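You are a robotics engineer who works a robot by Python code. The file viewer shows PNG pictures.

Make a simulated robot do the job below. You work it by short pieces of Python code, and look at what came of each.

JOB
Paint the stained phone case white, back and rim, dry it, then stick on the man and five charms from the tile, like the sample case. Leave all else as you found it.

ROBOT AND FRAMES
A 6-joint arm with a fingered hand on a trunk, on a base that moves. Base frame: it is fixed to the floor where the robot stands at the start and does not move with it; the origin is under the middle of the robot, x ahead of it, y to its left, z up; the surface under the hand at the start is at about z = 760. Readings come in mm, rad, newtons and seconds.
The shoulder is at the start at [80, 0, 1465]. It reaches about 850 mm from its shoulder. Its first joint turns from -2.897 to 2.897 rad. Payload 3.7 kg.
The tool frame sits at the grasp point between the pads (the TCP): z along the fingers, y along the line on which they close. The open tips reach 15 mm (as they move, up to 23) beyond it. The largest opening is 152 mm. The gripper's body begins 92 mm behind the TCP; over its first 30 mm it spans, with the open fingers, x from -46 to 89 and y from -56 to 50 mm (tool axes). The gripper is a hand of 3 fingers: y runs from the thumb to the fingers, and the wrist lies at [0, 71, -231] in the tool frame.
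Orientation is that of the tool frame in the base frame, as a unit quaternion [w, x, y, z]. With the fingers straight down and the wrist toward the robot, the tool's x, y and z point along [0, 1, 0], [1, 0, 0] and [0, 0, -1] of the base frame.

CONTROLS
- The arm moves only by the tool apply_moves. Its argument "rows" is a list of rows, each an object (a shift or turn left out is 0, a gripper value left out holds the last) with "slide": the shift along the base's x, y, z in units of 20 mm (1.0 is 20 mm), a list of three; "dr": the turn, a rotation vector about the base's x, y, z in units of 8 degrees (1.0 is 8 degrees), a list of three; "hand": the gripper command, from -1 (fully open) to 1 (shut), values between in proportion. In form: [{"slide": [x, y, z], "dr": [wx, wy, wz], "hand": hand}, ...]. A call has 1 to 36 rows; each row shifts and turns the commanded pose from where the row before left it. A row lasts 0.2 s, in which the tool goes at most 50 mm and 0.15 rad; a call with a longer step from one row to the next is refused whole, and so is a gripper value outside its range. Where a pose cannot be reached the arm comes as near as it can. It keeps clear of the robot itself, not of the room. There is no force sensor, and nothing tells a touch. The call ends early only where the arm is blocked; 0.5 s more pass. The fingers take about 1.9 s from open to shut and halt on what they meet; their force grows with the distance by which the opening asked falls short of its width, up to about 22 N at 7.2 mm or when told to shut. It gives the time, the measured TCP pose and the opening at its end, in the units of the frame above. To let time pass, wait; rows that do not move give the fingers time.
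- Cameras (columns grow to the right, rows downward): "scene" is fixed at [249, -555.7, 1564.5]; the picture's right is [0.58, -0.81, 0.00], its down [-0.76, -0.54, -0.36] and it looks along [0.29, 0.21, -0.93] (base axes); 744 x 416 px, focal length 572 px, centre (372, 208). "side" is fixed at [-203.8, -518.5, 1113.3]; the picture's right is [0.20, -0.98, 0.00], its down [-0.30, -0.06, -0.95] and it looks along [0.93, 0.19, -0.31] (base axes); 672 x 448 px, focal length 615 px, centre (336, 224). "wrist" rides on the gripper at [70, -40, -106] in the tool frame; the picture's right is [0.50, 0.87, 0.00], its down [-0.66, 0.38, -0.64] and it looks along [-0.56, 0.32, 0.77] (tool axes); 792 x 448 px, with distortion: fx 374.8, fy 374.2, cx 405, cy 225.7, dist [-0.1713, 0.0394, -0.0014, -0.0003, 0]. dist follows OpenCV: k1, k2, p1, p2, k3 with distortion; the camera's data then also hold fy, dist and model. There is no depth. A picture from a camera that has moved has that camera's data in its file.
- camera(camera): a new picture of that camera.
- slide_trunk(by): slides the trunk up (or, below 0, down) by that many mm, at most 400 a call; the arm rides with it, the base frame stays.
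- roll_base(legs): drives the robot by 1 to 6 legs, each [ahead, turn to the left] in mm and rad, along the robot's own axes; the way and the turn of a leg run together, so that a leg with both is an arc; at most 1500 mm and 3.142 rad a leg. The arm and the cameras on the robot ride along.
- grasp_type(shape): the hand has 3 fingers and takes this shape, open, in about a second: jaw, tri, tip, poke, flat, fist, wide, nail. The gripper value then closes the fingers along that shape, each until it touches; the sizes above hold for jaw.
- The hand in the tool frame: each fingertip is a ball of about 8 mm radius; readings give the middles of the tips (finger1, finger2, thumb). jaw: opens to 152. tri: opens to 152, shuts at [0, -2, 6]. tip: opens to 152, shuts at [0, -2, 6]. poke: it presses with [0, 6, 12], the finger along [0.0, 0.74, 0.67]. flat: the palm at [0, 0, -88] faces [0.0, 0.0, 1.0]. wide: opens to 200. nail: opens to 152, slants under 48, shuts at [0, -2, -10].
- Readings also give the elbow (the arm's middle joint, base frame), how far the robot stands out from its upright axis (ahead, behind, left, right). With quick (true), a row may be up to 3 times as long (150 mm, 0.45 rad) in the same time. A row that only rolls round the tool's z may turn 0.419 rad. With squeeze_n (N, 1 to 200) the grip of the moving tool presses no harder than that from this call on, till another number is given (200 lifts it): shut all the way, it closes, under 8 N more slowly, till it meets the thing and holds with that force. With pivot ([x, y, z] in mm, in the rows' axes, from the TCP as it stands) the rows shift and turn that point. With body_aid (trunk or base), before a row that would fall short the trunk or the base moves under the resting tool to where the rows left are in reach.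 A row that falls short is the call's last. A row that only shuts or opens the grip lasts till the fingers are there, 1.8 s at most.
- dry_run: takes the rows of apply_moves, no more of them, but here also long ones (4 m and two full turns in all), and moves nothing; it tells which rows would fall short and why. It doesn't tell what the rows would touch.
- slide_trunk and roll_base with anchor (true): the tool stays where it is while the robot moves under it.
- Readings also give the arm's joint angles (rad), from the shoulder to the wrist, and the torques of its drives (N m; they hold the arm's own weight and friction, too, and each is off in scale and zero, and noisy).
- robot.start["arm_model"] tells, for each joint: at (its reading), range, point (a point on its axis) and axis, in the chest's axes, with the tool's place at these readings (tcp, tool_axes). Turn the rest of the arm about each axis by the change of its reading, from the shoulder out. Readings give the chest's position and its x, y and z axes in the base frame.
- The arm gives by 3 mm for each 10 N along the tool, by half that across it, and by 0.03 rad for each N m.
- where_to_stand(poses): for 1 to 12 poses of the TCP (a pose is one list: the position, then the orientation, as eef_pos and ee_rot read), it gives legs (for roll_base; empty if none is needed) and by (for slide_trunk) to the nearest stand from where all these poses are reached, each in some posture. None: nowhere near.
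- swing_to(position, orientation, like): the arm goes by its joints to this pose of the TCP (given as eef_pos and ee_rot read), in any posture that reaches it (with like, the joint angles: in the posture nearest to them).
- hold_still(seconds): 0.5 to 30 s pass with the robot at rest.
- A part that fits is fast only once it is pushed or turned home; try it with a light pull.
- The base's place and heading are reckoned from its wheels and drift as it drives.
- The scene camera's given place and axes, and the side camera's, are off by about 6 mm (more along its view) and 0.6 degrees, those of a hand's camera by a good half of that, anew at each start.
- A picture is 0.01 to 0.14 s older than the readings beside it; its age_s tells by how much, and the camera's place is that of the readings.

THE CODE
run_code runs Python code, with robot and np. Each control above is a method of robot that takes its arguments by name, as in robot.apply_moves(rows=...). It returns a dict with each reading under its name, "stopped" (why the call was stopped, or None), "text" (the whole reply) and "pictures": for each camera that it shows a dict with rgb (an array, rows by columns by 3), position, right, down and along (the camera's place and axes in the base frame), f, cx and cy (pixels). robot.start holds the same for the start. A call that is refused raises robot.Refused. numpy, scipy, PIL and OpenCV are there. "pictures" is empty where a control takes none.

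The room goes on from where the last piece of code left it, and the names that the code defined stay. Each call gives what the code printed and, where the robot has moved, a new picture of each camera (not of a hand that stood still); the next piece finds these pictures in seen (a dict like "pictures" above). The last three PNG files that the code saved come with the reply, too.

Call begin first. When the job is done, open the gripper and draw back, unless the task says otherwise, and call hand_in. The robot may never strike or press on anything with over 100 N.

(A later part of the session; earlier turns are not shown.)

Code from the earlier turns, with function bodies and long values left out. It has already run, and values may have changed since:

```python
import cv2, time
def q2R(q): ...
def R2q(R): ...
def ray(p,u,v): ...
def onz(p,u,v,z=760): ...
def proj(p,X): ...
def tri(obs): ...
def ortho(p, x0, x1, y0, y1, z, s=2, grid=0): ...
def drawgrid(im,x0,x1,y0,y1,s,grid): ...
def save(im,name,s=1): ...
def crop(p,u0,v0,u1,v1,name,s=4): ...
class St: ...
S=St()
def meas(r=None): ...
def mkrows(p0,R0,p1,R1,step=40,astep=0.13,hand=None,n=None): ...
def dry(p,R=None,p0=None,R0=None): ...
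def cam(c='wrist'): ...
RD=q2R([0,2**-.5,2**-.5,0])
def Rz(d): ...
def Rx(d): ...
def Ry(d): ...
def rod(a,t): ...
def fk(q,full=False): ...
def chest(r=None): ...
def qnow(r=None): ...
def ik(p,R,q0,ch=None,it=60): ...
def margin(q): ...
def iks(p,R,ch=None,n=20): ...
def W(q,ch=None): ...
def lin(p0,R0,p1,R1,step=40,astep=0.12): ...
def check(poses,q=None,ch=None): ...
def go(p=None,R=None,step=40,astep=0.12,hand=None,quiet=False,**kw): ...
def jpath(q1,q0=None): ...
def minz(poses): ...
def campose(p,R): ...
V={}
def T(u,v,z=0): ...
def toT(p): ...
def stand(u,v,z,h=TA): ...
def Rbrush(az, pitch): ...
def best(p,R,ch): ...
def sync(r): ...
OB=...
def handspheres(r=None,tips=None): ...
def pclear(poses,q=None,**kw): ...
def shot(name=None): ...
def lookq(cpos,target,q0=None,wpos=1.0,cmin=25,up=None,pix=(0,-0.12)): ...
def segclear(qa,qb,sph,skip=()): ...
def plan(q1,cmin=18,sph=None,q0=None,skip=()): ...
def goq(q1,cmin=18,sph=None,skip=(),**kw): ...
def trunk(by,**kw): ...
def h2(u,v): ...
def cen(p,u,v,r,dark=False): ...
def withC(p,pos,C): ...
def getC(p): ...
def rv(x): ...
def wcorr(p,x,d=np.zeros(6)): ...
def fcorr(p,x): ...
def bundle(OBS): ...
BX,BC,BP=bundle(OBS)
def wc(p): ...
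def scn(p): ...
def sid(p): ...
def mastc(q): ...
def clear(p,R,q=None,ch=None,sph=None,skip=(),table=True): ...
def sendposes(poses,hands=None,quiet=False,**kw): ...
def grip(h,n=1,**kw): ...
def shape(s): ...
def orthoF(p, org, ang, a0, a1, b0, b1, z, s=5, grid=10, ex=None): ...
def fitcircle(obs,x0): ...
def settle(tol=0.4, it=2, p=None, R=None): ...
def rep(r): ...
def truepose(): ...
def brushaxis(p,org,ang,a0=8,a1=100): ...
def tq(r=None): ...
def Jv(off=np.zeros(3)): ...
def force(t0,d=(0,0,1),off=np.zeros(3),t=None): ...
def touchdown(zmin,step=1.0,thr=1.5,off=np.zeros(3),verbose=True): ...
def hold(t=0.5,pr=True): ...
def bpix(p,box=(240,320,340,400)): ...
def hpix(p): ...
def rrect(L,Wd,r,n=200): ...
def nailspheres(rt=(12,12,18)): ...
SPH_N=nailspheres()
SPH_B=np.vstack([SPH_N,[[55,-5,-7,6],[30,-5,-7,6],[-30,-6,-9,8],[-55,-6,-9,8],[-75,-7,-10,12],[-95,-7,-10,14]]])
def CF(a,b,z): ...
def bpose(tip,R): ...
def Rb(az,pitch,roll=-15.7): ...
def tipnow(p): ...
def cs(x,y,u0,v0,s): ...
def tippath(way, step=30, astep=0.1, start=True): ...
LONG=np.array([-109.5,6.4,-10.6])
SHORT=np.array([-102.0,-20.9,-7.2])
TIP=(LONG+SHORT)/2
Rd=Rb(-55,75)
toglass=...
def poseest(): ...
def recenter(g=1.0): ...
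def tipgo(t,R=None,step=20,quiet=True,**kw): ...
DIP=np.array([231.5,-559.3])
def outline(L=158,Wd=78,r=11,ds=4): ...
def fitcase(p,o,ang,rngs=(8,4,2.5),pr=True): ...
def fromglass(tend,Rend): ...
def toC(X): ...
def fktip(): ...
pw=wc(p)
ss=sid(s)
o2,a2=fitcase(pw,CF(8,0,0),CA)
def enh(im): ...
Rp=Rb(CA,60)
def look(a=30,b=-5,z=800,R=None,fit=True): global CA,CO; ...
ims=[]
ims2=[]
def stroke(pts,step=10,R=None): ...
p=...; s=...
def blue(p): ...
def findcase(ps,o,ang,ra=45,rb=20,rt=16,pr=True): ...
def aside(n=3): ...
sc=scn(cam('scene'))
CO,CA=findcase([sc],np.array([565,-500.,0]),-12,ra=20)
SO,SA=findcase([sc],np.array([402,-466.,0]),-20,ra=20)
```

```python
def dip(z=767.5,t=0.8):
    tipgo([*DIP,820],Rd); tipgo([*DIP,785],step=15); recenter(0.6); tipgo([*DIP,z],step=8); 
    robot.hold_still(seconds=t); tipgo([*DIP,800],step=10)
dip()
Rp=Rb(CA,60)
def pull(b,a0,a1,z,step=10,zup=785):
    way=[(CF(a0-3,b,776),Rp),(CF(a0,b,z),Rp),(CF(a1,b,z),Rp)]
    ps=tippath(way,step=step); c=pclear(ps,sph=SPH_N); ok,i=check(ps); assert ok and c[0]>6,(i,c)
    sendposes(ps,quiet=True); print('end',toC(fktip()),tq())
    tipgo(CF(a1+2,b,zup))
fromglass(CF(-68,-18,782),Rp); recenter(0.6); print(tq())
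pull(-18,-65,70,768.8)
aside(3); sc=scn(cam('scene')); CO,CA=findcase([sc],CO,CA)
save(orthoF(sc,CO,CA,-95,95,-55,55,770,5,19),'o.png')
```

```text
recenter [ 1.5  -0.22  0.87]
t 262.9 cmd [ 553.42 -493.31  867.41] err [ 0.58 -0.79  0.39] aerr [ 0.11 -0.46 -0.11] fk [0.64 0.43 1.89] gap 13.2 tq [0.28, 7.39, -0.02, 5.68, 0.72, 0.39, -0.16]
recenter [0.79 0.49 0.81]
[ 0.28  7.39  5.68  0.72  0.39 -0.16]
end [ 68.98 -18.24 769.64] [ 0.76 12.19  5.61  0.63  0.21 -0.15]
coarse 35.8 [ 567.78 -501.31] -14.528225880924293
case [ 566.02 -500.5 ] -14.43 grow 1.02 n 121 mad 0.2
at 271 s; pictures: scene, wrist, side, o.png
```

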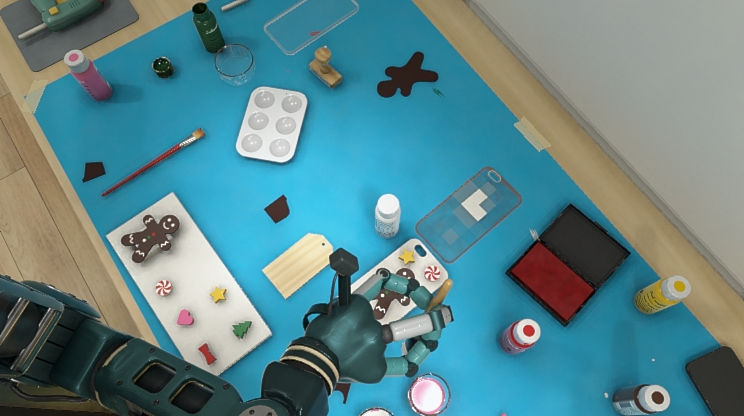

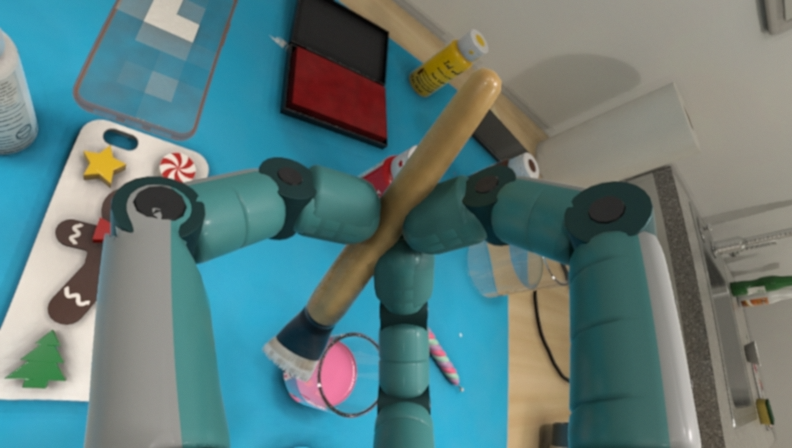

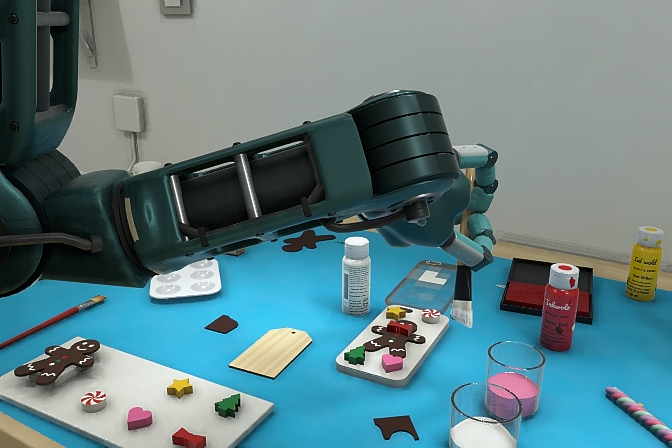

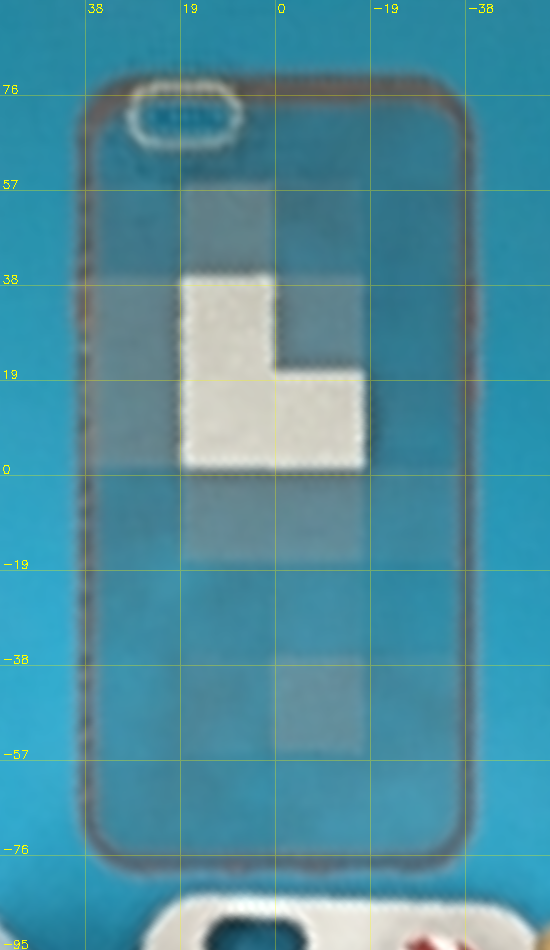

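```python
def back(tend,Rend,n=3):
    ps=tippath(toglass[:n][::-1][1:]+[(np.array([tend[0],tend[1],815]),Rend),(tend,Rend)])
    ok,i=check(ps); c=pclear(ps,sph=SPH_N); assert ok and c[0]>8,(i,c)
    sendposes(ps,quiet=True)
def survey(n=3,name='o.png'):
    global CO,CA,Rp,sc
    aside(n); sc=scn(cam('scene')); CO,CA=findcase([sc],CO,CA); Rp=Rb(CA,60)
    im=orthoF(sc,CO,CA,-95,95,-55,55,770,4,19); return im
back(CF(-70,-30,782),Rp); recenter(0.5); print(tq())
pull(-30,-68,70,767.3)
i1=survey()
back(CF(-70,4,782),Rp); recenter(0.5); print(tq())
pull(4,-68,70,767.3,step=5)
i2=survey(); save(np.hstack([i1,i2]),'o.png')
```

```text
recenter [-1.68  1.24 -0.93]
[ 0.29  7.93  5.2   0.75  0.42 -0.19]
end [ 70.41 -31.76 768.88] [ 0.05 12.54  5.43  0.64  0.3  -0.12]
coarse 37.1 [ 573.16 -502.86] -13.425633049605057
case [ 573.56 -502.66] -13.7 grow 0.66 n 140 mad 0.57
recenter [-0.08 -0.81 -0.53]
[ 0.37  8.11  5.72  0.74  0.31 -0.16]
end [ 70.39   1.86 768.74] [ 0.63 12.81  5.15  0.62  0.23 -0.13]
coarse 20.2 [ 616.45 -516.72] -19.70333468897739
case [ 616.57 -516.65] -20.39 grow 0.94 n 78 mad 0.19
at 296 s; pictures: scene, wrist, side, o.png
```

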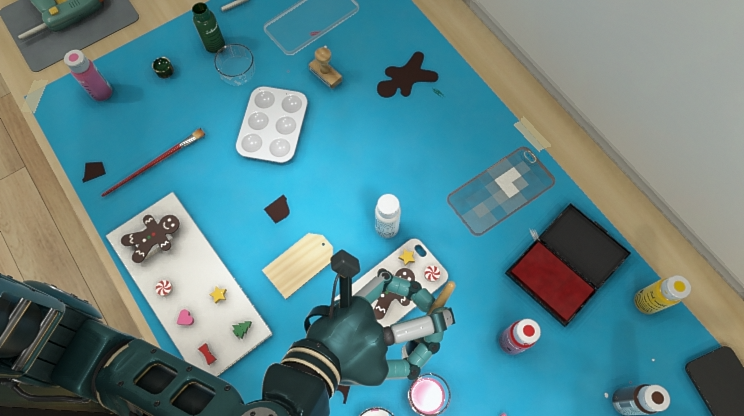

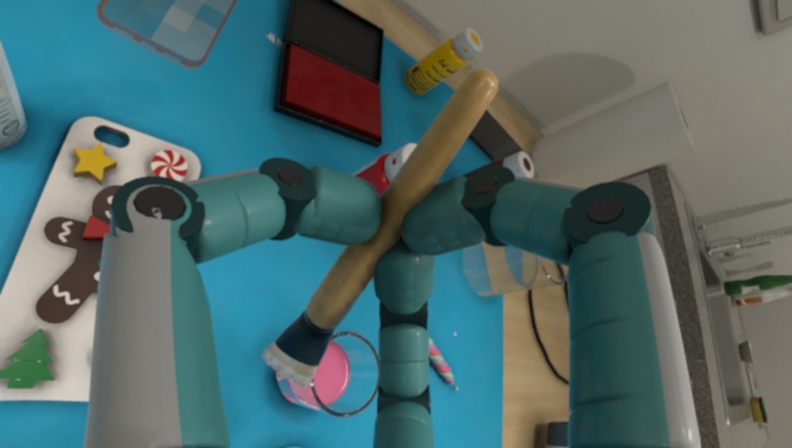

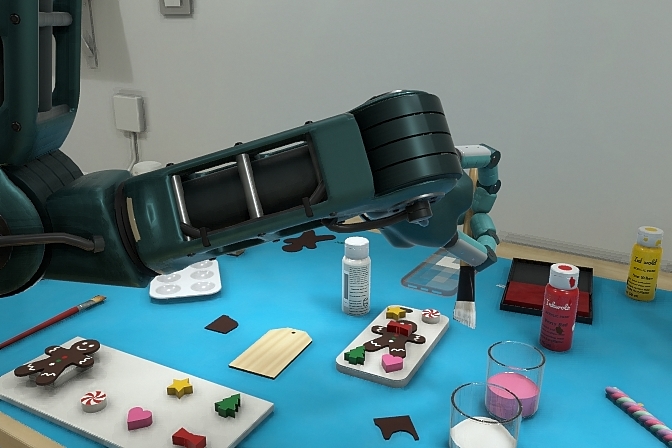

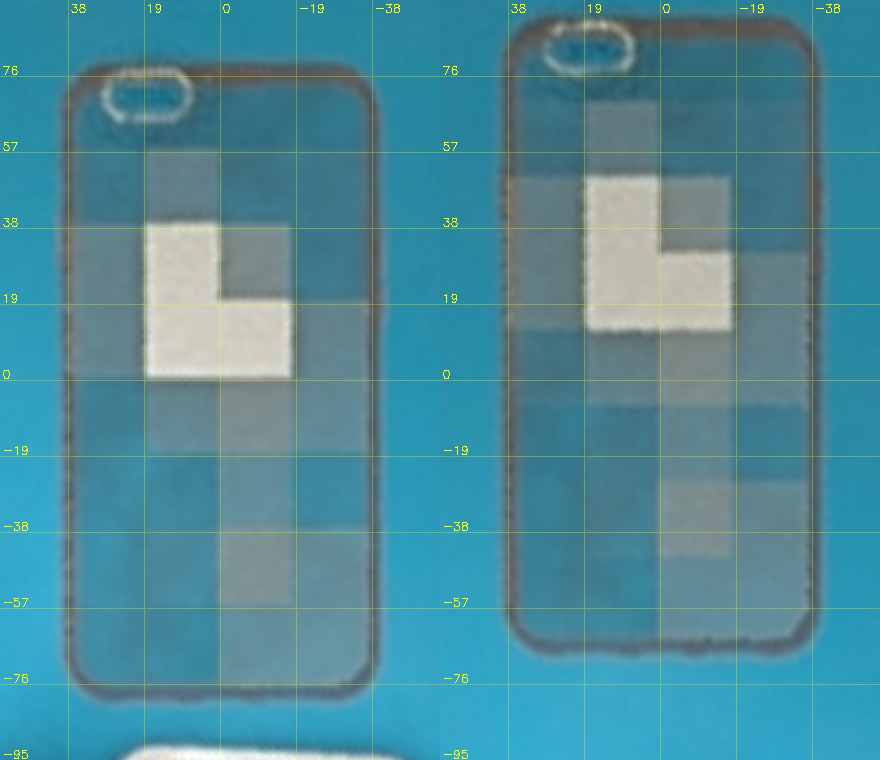

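```python
CO,CA=findcase([sc],CF(10,0,0),CA); Rp=Rb(CA,60)
p=shot(); s=cam('side'); print(S.last['fingertips'],S.last['finger_gap'])
uv=proj(sid(s),tipnow(p))[0].astype(int); print(uv)
def tipcrop(p,s):
    uv=proj(sid(s),tipnow(p))[0].astype(int)
    a=cv2.resize(p['rgb'][305:405,240:340],None,fx=7,fy=7,interpolation=cv2.INTER_CUBIC); b=cv2.resize(s['rgb'][uv[1]-35:uv[1]+15,uv[0]-25:uv[0]+25],None,fx=14,fy=14,interpolation=cv2.INTER_CUBIC)
    for X in (LONG,SHORT):
        Xw=p['Tp']+p['TR']@X
        u=(proj(wc(p),Xw)[0]-[240,305]+.5)*7-.5; cv2.circle(a,(int(u[0]),int(u[1])),4,(255,0,0),-1)
        u=(proj(sid(s),Xw)[0]-[uv[0]-25,uv[1]-35]+.5)*14-.5; cv2.circle(b,(int(u[0]),int(u[1])),4,(255,0,0),-1)
    return np.hstack([a,b])
i1=tipcrop(p,s)
tipgo(toglass[3][0],Rd); dip(766.5,1.5); print(tq())
tipgo([*DIP,835],Rd); tipgo(*toglass[2]); p=shot(); s=cam('side'); i2=tipcrop(p,s); save(np.vstack([i1,i2]),'a.png')
```

```text
coarse 36.2 [ 628.58 -521.65] -20.394320128192327
case [ 627.65 -520.8 ] -20.51 grow 0.5 n 140 mad 0.5
[[7.0, 3.4, -12.3], [-8.5, 4.8, -11.5], [-0.3, -17.2, -12.0]] 13.0
[464 320]
recenter [-1.33 -1.97  1.81]
[ 0.66  1.01  4.7   1.11  0.14 -0.26]
at 306 s; pictures: scene, wrist, side, a.png
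```

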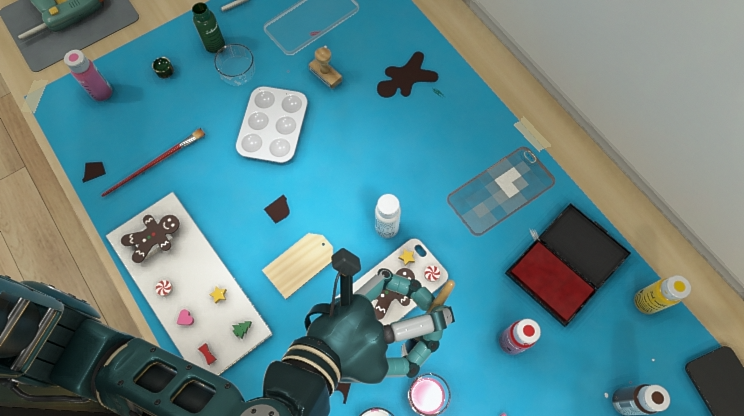

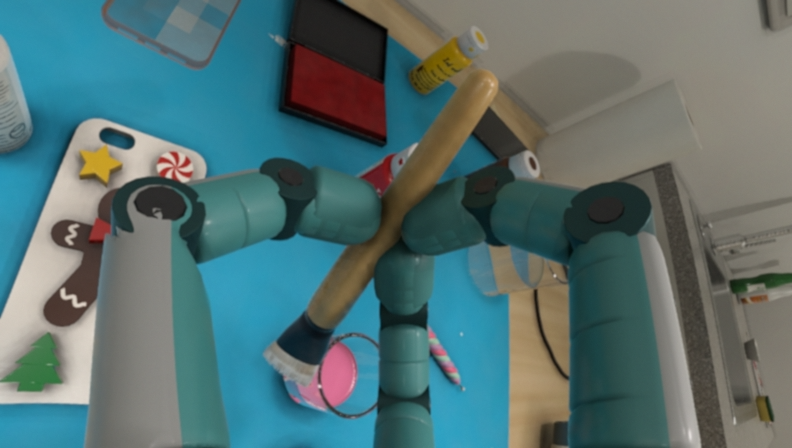

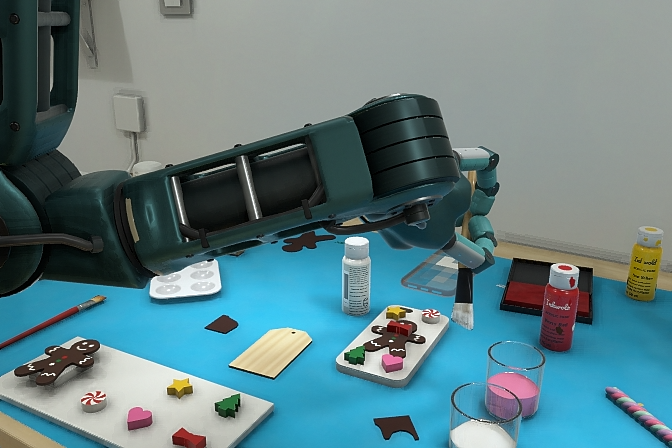

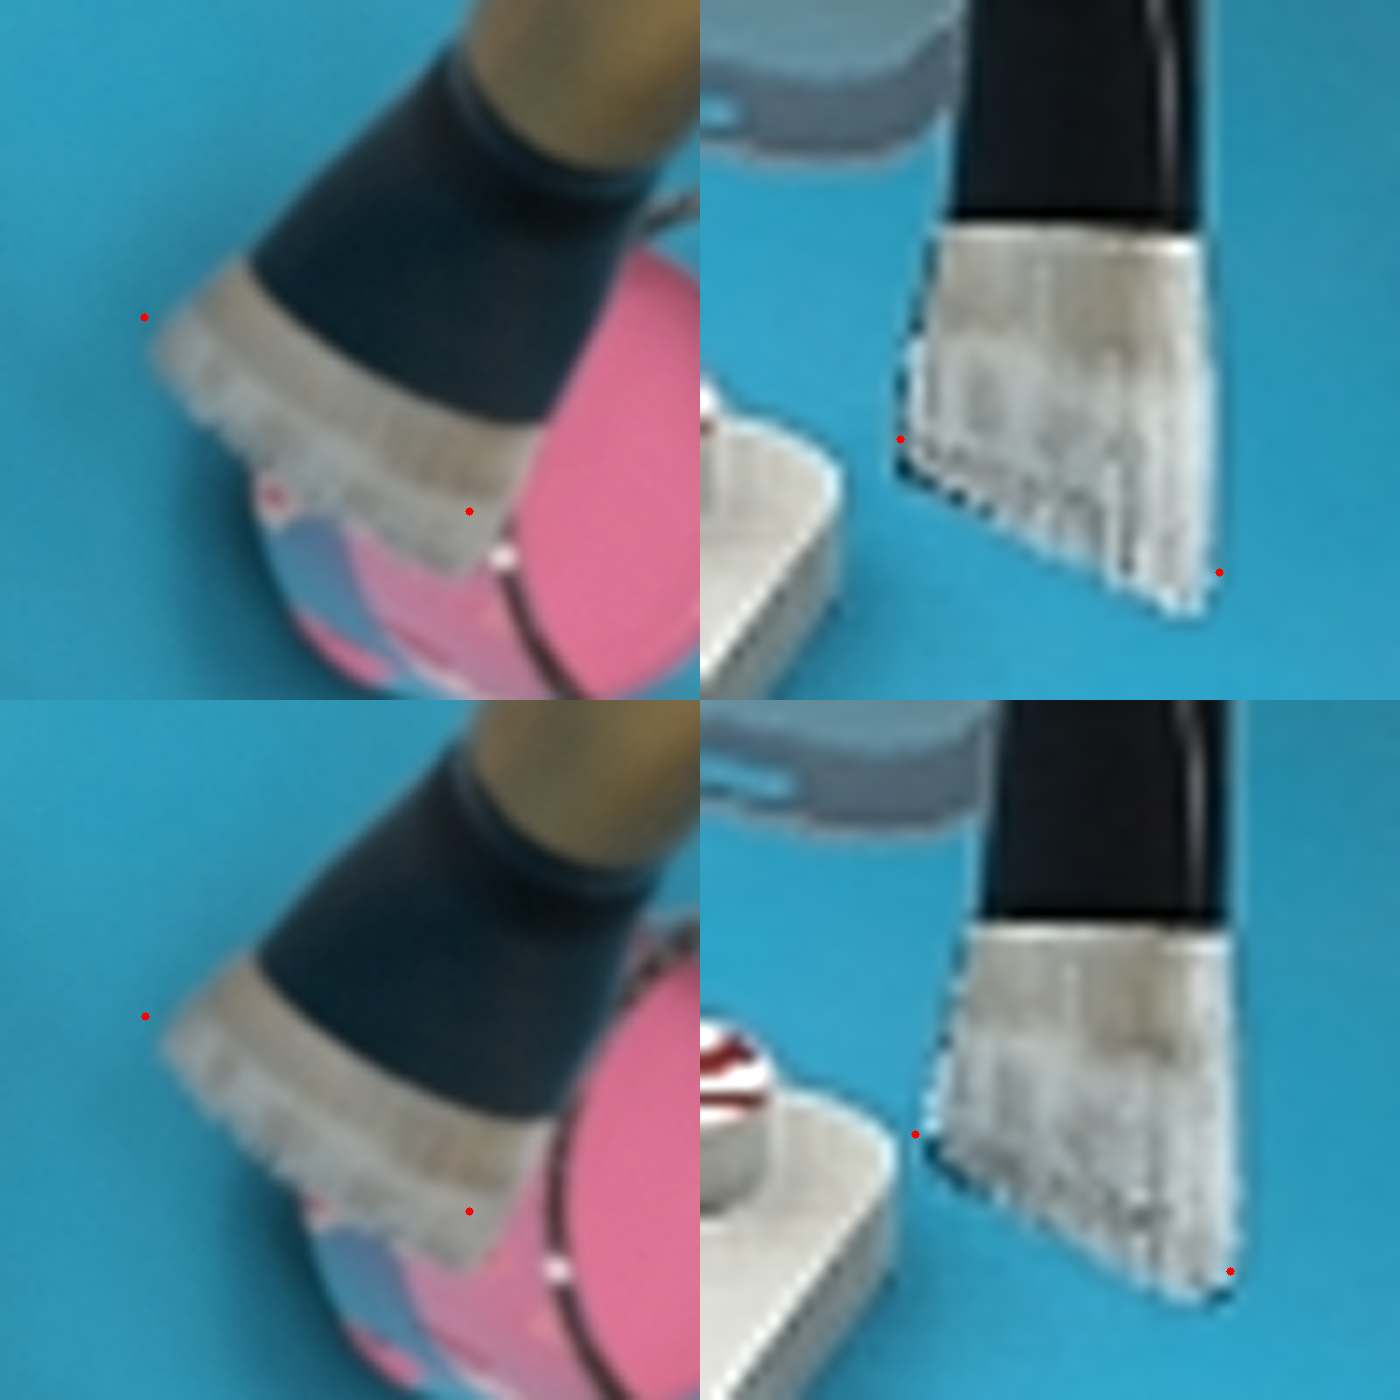

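```python
uv=proj(sid(s),tipnow(p))[0].astype(int)
for n,a,b in [('long',cs(468,1277-700,240,305,7),cs(1212-700,1305-700,uv[0]-25,uv[1]-35,14)),('short',cs(157,1042-700,240,305,7),cs(922-700,1160-700,uv[0]-25,uv[1]-35,14))]:
    X,e=tri([(wc(p),*a),(sid(s),*b)]); print(n,X,e,p['TR'].T@(X-p['Tp']),S.R.T@(X-S.p))
print(LONG,SHORT,S.last['fingertips'],S.last['finger_gap'])
save(np.hstack([V['h2']['rgb'][50:400,230:520],p['rgb'][50:400,230:520]]),'a.png',2.7)
```

```text
long [ 316.16 -548.47  832.95] [0.22621898081836747, 0.1511242163373186] [-111.71    7.63  -14.68] [-113.94    5.9   -14.14]
short [ 337.68 -528.93  831.03] [0.368330699062916, 0.20699882572932385] [-103.67  -19.57   -8.02] [-105.67  -21.23   -7.46]
[-109.5    6.4  -10.6] [-102.   -20.9   -7.2] [[8.2, 4.3, -11.5], [-9.5, 4.7, -12.0], [-0.2, -17.1, -11.6]] 13.3
at 306 s; pictures: a.png
```

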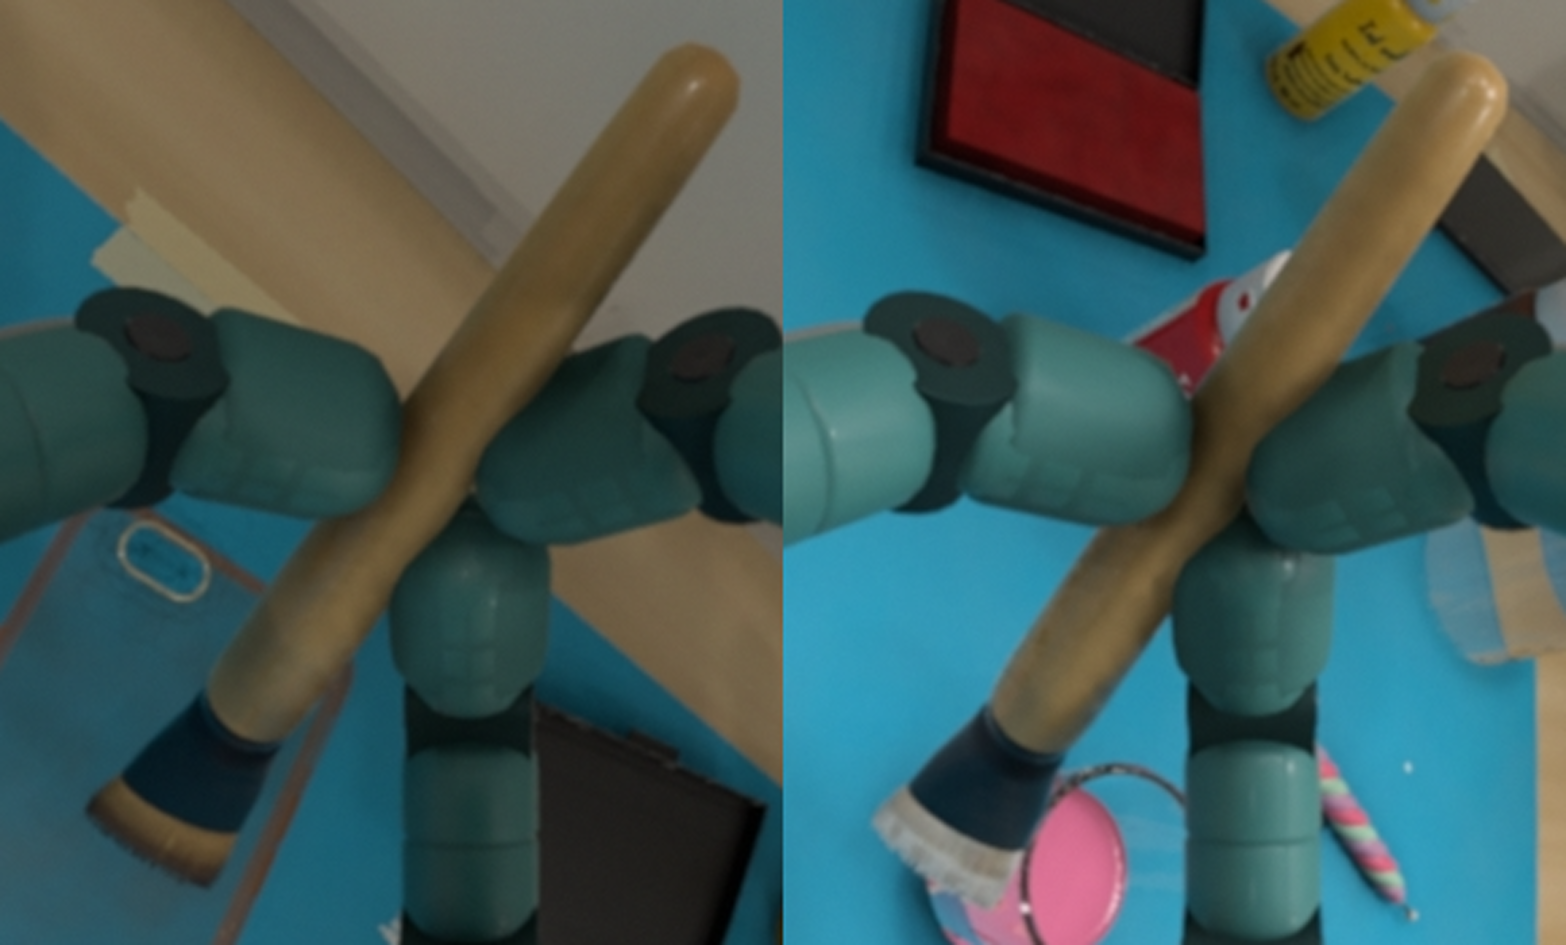

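```python
LONG=np.array([-111.5,7.5,-14.3]); SHORT=np.array([-103.5,-19.7,-8.0]); TIP=(LONG+SHORT)/2
def defl(ref,p,box=(283,335,318,368)):
    u0,v0,u1,v1=box; k=4
    def g(im): return cv2.resize(cv2.cvtColor(im,cv2.COLOR_RGB2GRAY).astype(np.float32),None,fx=k,fy=k,interpolation=cv2.INTER_CUBIC)
    t=g(ref['rgb'][v0:v1,u0:u1]); I=g(p['rgb'][v0-22:v1+22,u0-22:u1+22])
    m=cv2.matchTemplate(I,t,cv2.TM_CCOEFF_NORMED); y,x=np.unravel_index(m.argmax(),m.shape)
    return np.array([x/k-22,y/k-22])
back(CF(-45,0,782),Rp); recenter(0.5)
for roll in [-15.7,-8,0]:
    R=Rb(CA,60,roll); tipgo(CF(-45,0,780),R); tipgo(CF(-45,0,777)); ref=shot(); print('roll',roll,'corners dz',(R@(LONG-TIP))[2],(R@(SHORT-TIP))[2])
    for z in np.arange(775.5,765,-1.0):
        tipgo(CF(-45,0,z)); p=shot(); d=defl(ref,p); print('  ',z,round(fktip()[2],1),round(tipnow(p)[2],1),d,tq()[3:])
        if np.linalg.norm(d)>2.2: break
    tipgo(CF(-45,0,780))
```

```text
recenter [-0.31 -1.67 -1.63]
roll -15.7 corners dz 1.4272552689950015 -1.4272552689950015
   775.5 776.7 776.6 [-0.25  0.  ] [ 0.67  0.44 -0.18]
   774.5 774.5 774.8 [-0.25  0.75] [ 0.6   0.43 -0.16]
   773.5 773.3 773.6 [0.  0.5] [ 0.67  0.44 -0.19]
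   772.5 772.7 772.0 [0. 0.] [ 0.67  0.46 -0.19]
   771.5 772.3 772.7 [0.25 0.  ] [ 0.68  0.48 -0.2 ]
   770.5 771.0 771.7 [0. 0.] [ 0.66  0.46 -0.2 ]
   769.5 770.4 769.6 [0. 2.] [ 0.59  0.38 -0.13]
   768.5 769.4 769.7 [-0.25  3.75] [ 0.5   0.27 -0.07]
roll -8 corners dz -0.21621601936074408 0.21621601936074408
   775.5 776.9 776.6 [0. 0.] [ 0.7   0.39 -0.2 ]
   774.5 776.0 776.0 [ 0.   -0.75] [ 0.71  0.4  -0.2 ]
   773.5 774.6 774.6 [ 0.   -0.75] [ 0.8   0.43 -0.24]
   772.5 773.0 772.8 [ 0.25 -1.5 ] [ 0.72  0.38 -0.18]
   771.5 772.8 771.9 [ 0.5  -1.25] [ 0.73  0.4  -0.19]
   770.5 770.8 770.9 [ 0. -1.] [ 0.71  0.39 -0.18]
   769.5 769.6 769.8 [ 0.  -0.5] [ 0.72  0.37 -0.19]
   768.5 769.6 769.8 [ 0.25 -0.25] [ 0.72  0.39 -0.2 ]
   767.5 768.2 768.5 [0.   2.75] [ 0.51  0.23 -0.07]
roll 0 corners dz -1.8891016151377538 1.8891016151377538
   775.5 775.8 776.0 [ 0.   -0.25] [ 0.8   0.38 -0.23]
   774.5 775.8 776.0 [ 0.25 -0.5 ] [ 0.77  0.34 -0.21]
   773.5 773.3 774.0 [ 0.5 -0.5] [ 0.76  0.33 -0.18]
   772.5 772.8 772.4 [ 0.5  -0.25] [ 0.77  0.35 -0.2 ]
   771.5 772.0 772.1 [0.25 0.  ] [ 0.78  0.33 -0.22]
   770.5 770.7 770.3 [ 0.   -0.25] [ 0.76  0.31 -0.2 ]
   769.5 770.8 770.3 [ 0.5 -0.5] [ 0.76  0.33 -0.21]
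   768.5 769.7 769.3 [0.  2.5] [ 0.56  0.16 -0.06]
at 333 s; pictures: scene, wrist, side
```

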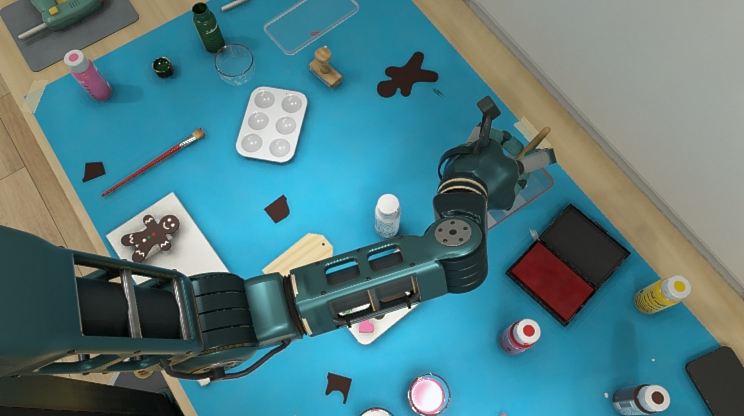

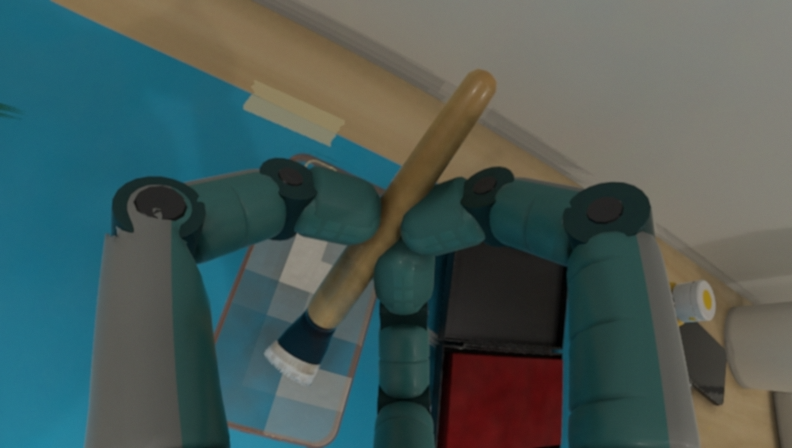

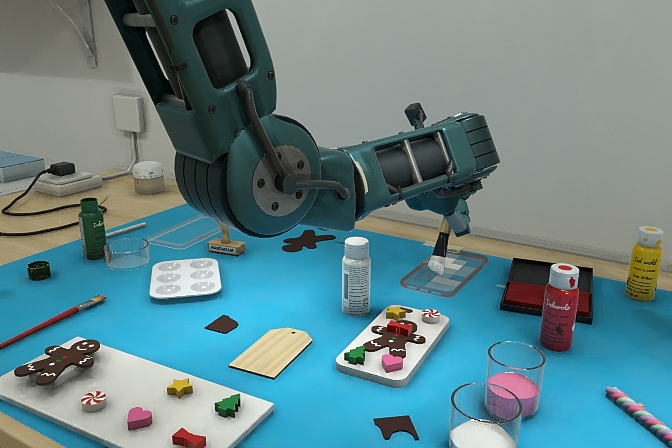

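```python
ROLL=-7
Rp=Rb(CA,60,ROLL)
def pull(b,a0,a1,z,step=10,zup=785,pr=True):
    ps=tippath([(CF(a0-3,b,780),Rp)],step=30); c=pclear(ps,sph=SPH_N); assert c[0]>6,c
    sendposes(ps,quiet=True); ref=shot()
    way=[(CF(a0-2,b,773),Rp),(CF(a0,b,z),Rp),(CF(a1,b,z),Rp)]
    ps=tippath(way,step=step); c=pclear(ps,sph=SPH_N); ok,i=check(ps); assert ok and c[0]>6,(i,c)
    sendposes(ps,quiet=True); p=shot(); d=defl(ref,p)
    if pr: print('end',toC(fktip()),tq()[3:],'defl',d,'gap',S.last['finger_gap'])
    tipgo(CF(a1+2,b,zup)); return d
def survey(n=3):
    global CO,CA,Rp,sc
    aside(n); sc=scn(cam('scene')); o0,a0=CO.copy(),CA; CO,CA=findcase([sc],CO,CA,ra=60,pr=False); Rp=Rb(CA,60,ROLL)
    print('case',CO,round(CA,1),'moved',Rz(a0).T@(CO-o0),round(CA-a0,1))
    return orthoF(sc,CO,CA,-95,95,-55,55,770,4,0)
i0=survey(3)
back(CF(-72,18,790),Rp); pull(18,-70,0,766.8)
i1=survey(3); save(np.hstack([i0,i1]),'o.png')
```

```text
case [ 624.98 -520.16    0.  ] -20.5 moved [-2.73 -0.34  0.  ] 0.0
end [  1.06  18.05 767.72] [ 0.63  0.3  -0.15] defl [-1.25  7.5 ] gap 12.6
case [ 629.3  -522.23    0.  ] -21.8 moved [ 4.77 -0.43  0.  ] -1.3
at 347 s; pictures: scene, wrist, side, o.png
```

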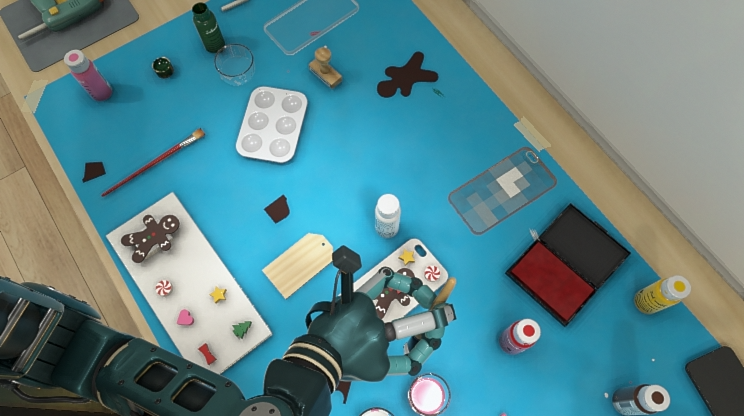

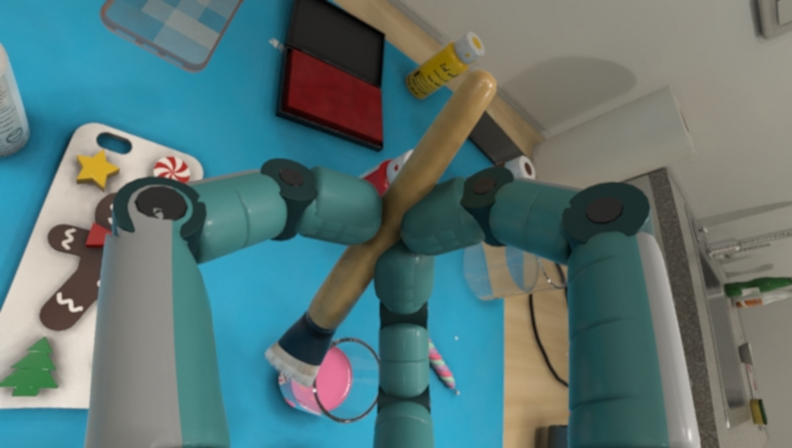

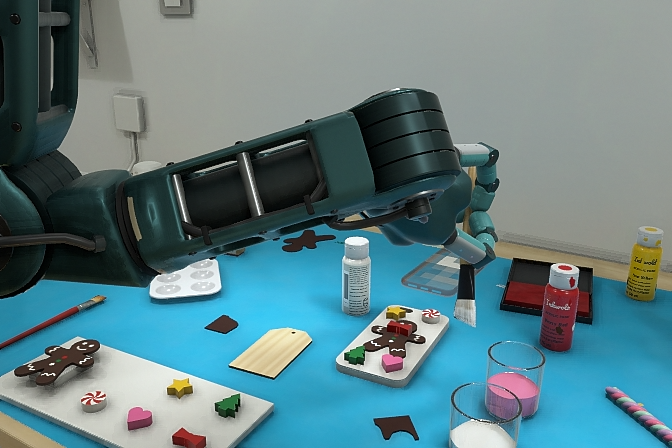

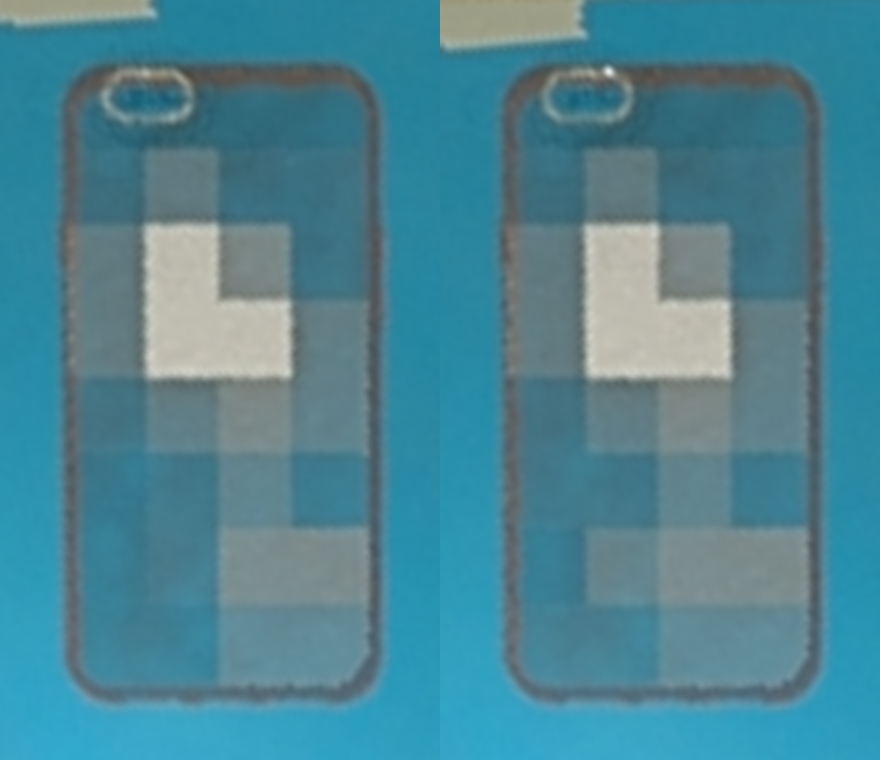

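```python
def redip():
    tipgo(toglass[3][0],Rd,step=30); dip(767,0.8)
    tipgo([*DIP,835],Rd,step=20); tipgo(*toglass[2],step=30)
redip()
back(CF(-72,18,790),Rp); pull(18,-70,50,765.8,step=24)
i2=survey(3); save(np.hstack([i1,i2]),'o.png'); print(S.last['fingertips'])
```

```text
recenter [ 1.46 -1.39  1.18]
end [ 48.72  18.75 764.02] [ 0.4   0.03 -0.07] defl [-5.5 15. ] gap 11.9
case [ 631.96 -523.35    0.  ] -22.2 moved [ 2.88 -0.05  0.  ] -0.4
[[6.6, 4.4, -11.8], [-8.2, 5.5, -11.9], [-0.1, -16.4, -11.1]]
at 366 s; pictures: scene, wrist, side, o.png
```

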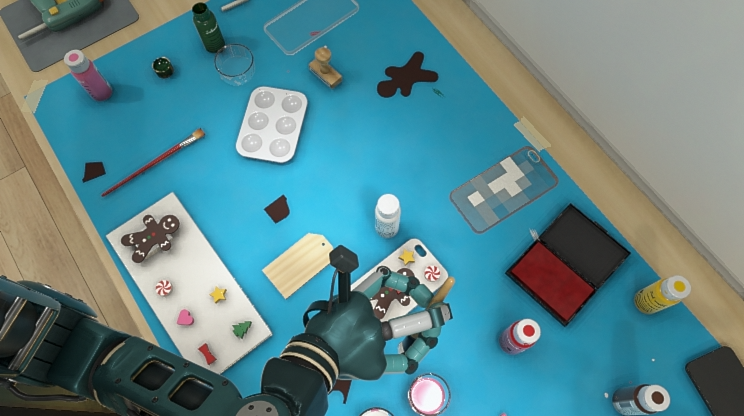

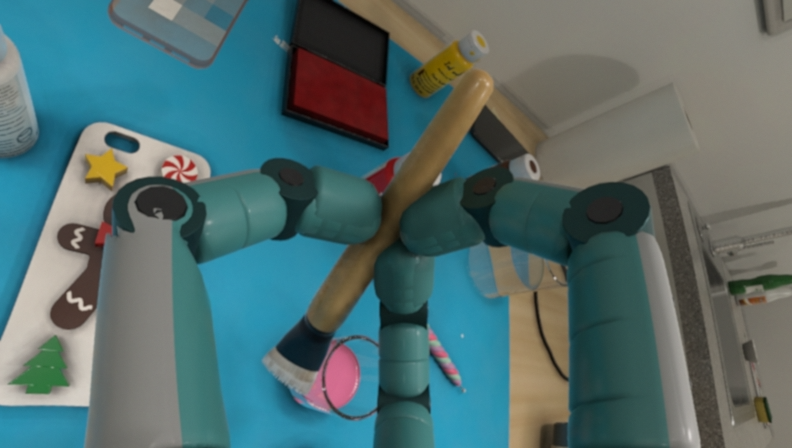

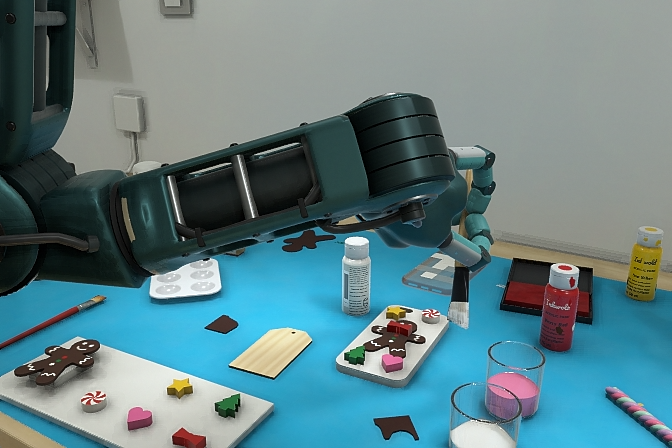

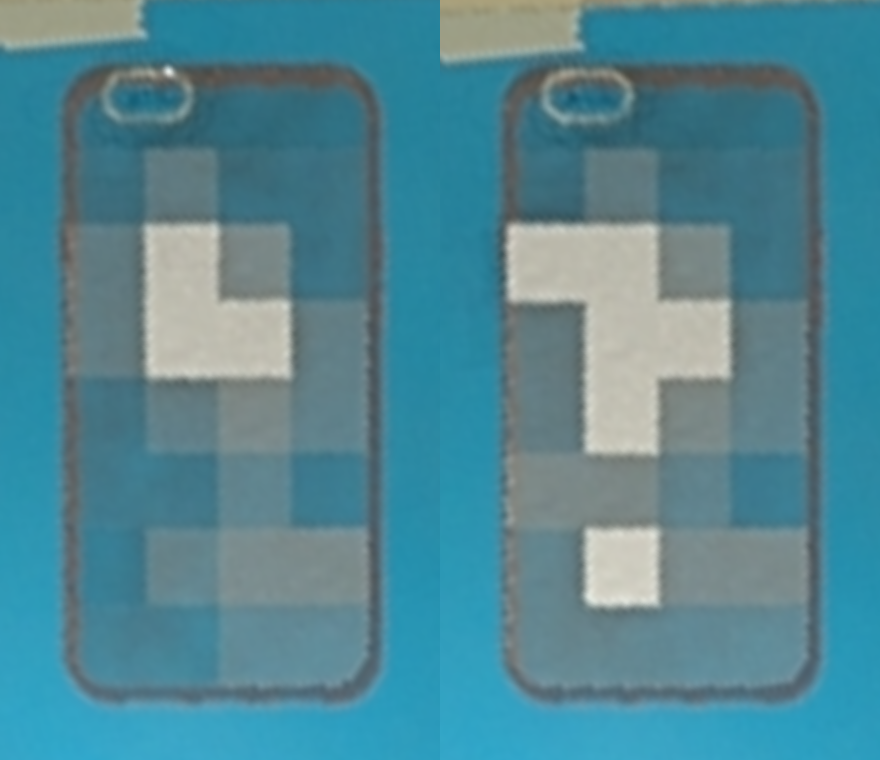

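```python
def setsample(o,a):
    for i,d in enumerate((-45,0,45)):
        c=o+Rz(a)@[d,0,0]; OB[f'samp{i+1}']=(c[0],c[1],42,783)
setsample(SO,SA)
QP=None
def tobrushplace(a_end=56.5,org=np.array([498.1,-305.9,0]),ang=-28.6):
    global QP
    back(CF(-10,0,840),Rb(-20,60,ROLL)); z0=chest()[0][2]
    trunk(round(1425-z0)); QP=qnow()
    R=Rz(90+ang)@RD; P=org+a_end*Rz(ang)[:,0]+5.5*R[:,1]
    q,e=ik([P[0],P[1],872],R,[-0.43,0.47,1.1,-0.62,-1.9,-1.1]); assert e<1e-3
    goq(q,cmin=30,sph=SPH_B); trunk(-70); go([P[0],P[1],780],R,step=12); return P,R
P,R=tobrushplace()
p=shot('r0'); go([P[0],P[1],768],step=6); shot('r1')
crop(cam('side'),230,200,400,320,'s.png',6)
```

```text
trunk [58.8, -270.8, 1424.1] [681.4, -535.4, 1024.9] None
t 377.0 cmd [ 550.34 -328.1   872.01] err [ 0.56 -0.1   1.39] aerr [ 0.06  0.22 -0.11] fk [1.86 0.   2.19] gap 12.3 tq [0.48, 13.5, -0.06, 4.26, -0.61, -0.24, -0.01]
trunk [57.6, -270.2, 1354.3] [549.9, -327.8, 804.3] None
t 379.4 cmd [ 550.34 -328.12  780.  ] err [ 1.06 -0.28  1.2 ] aerr [0.06 0.22 0.25] fk [ 0.58 -0.04  0.05] gap 12.3 tq [0.48, 12.7, 0.0, 4.55, -0.49, -0.21, -0.03]
t 380.2 cmd [ 550.34 -328.12  768.  ] err [ 1.46  0.92 -0.1 ] aerr [0.17 0.19 0.25] fk [ 0.95  0.15 -0.36] gap 12.3 tq [0.4, 13.44, 0.08, 3.97, -0.55, -0.19, -0.01]
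at 380 s; pictures: scene, wrist, side, s.png
```

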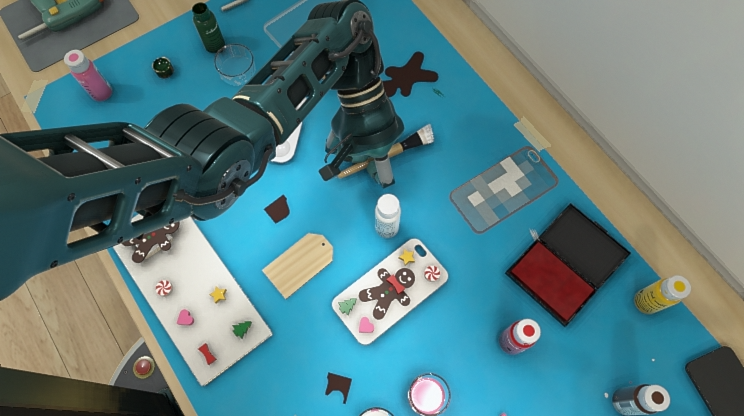

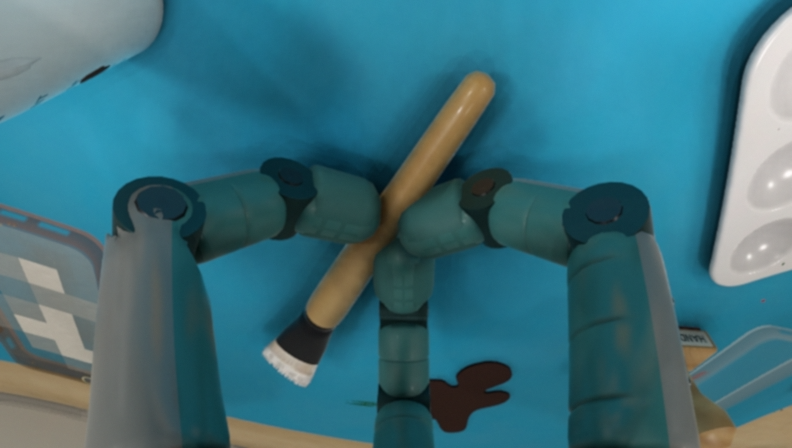

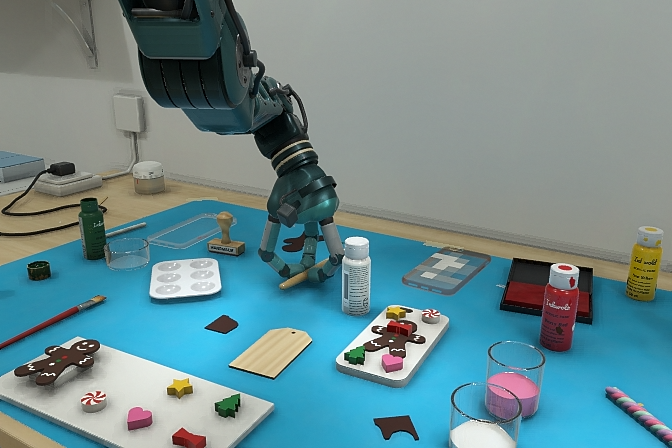

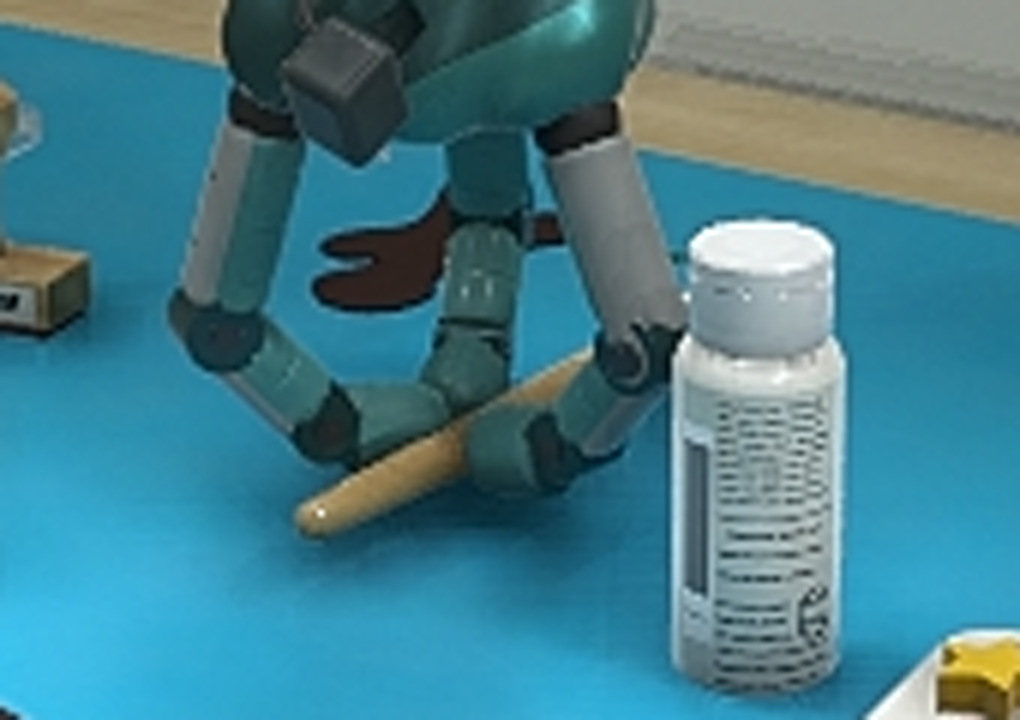

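```python
touchdown(758.5,1.0,1.6)
grip(0.7); grip(0.45); hold(0.7)
go(S.p+[0,0,40],step=15); p=wc(shot('r2'))
ang,org,w=brushaxis(p,[498.1,-305.9],-28.6); print(ang,org,w)
save(orthoF(p,org,ang,-10,180,-25,25,767,5),'o.png'); crop(cam('scene'),380,110,460,170,'c.png',10)
```

```text
z 767.0 meas 766.7 fk 766.2 F -0.29 [ 0.74 13.51  4.28 -0.48 -0.24 -0.04]
z 766.0 meas 766.6 fk 764.8 F -0.59 [ 0.42 13.13  4.62 -0.53 -0.24 -0.06]
z 765.0 meas 765.2 fk 764.0 F -0.21 [ 0.45 13.71  4.26 -0.51 -0.24 -0.03]
z 764.0 meas 764.7 fk 763.1 F 0.56 [ 0.79 13.33  3.92 -0.56 -0.21 -0.1 ]
z 763.0 meas 763.2 fk 762.6 F 0.03 [ 0.34 13.72  4.21 -0.51 -0.24 -0.03]
z 762.0 meas 762.2 fk 760.7 F 0.04 [ 0.48 13.76  4.33 -0.49 -0.23 -0.03]
z 761.0 meas 760.1 fk 760.1 F -0.04 [ 0.39 13.76  4.25 -0.51 -0.24 -0.04]
z 760.0 meas 759.7 fk 759.7 F -0.49 [ 0.77 12.97  4.55 -0.58 -0.32 -0.1 ]
z 759.0 meas 758.9 fk 758.9 F 1.66 [ 0.42 13.3   3.98 -0.44 -0.1   0.  ]
0.7 gap 23.2 [[17.7, 9.6, -10.0], [-17.4, 10.5, -10.3], [-0.8, -20.3, -9.0]] [552.2, -329.1, 759.4]
0.45 gap 40.3 [[25.1, 15.1, -10.5], [-25.2, 15.0, -10.6], [0.2, -28.7, -10.7]] [552.3, -329.1, 759.3]
hold 387.6 40.6 [[25.1, 15.1, -10.5], [-25.2, 15.0, -10.6], [0.2, -28.7, -10.7]] [552.3, -329.1, 759.3] [0.45, 13.24, -0.05, 4.21, -0.51, -0.27, -0.06]
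t 388.6 cmd [ 550.34 -328.12  799.  ] err [ 0.96 -1.38  0.5 ] aerr [0.17 0.19 0.25] fk [1.21 0.28 0.37] gap 40.6 tq [0.34, 13.05, -0.08, 4.2, -0.57, -0.28, -0.08]
-27.420394077039624 [ 499.04 -304.17    0.  ] [15.    8.75]
at 389 s; pictures: scene, wrist, side, o.png, c.png
```

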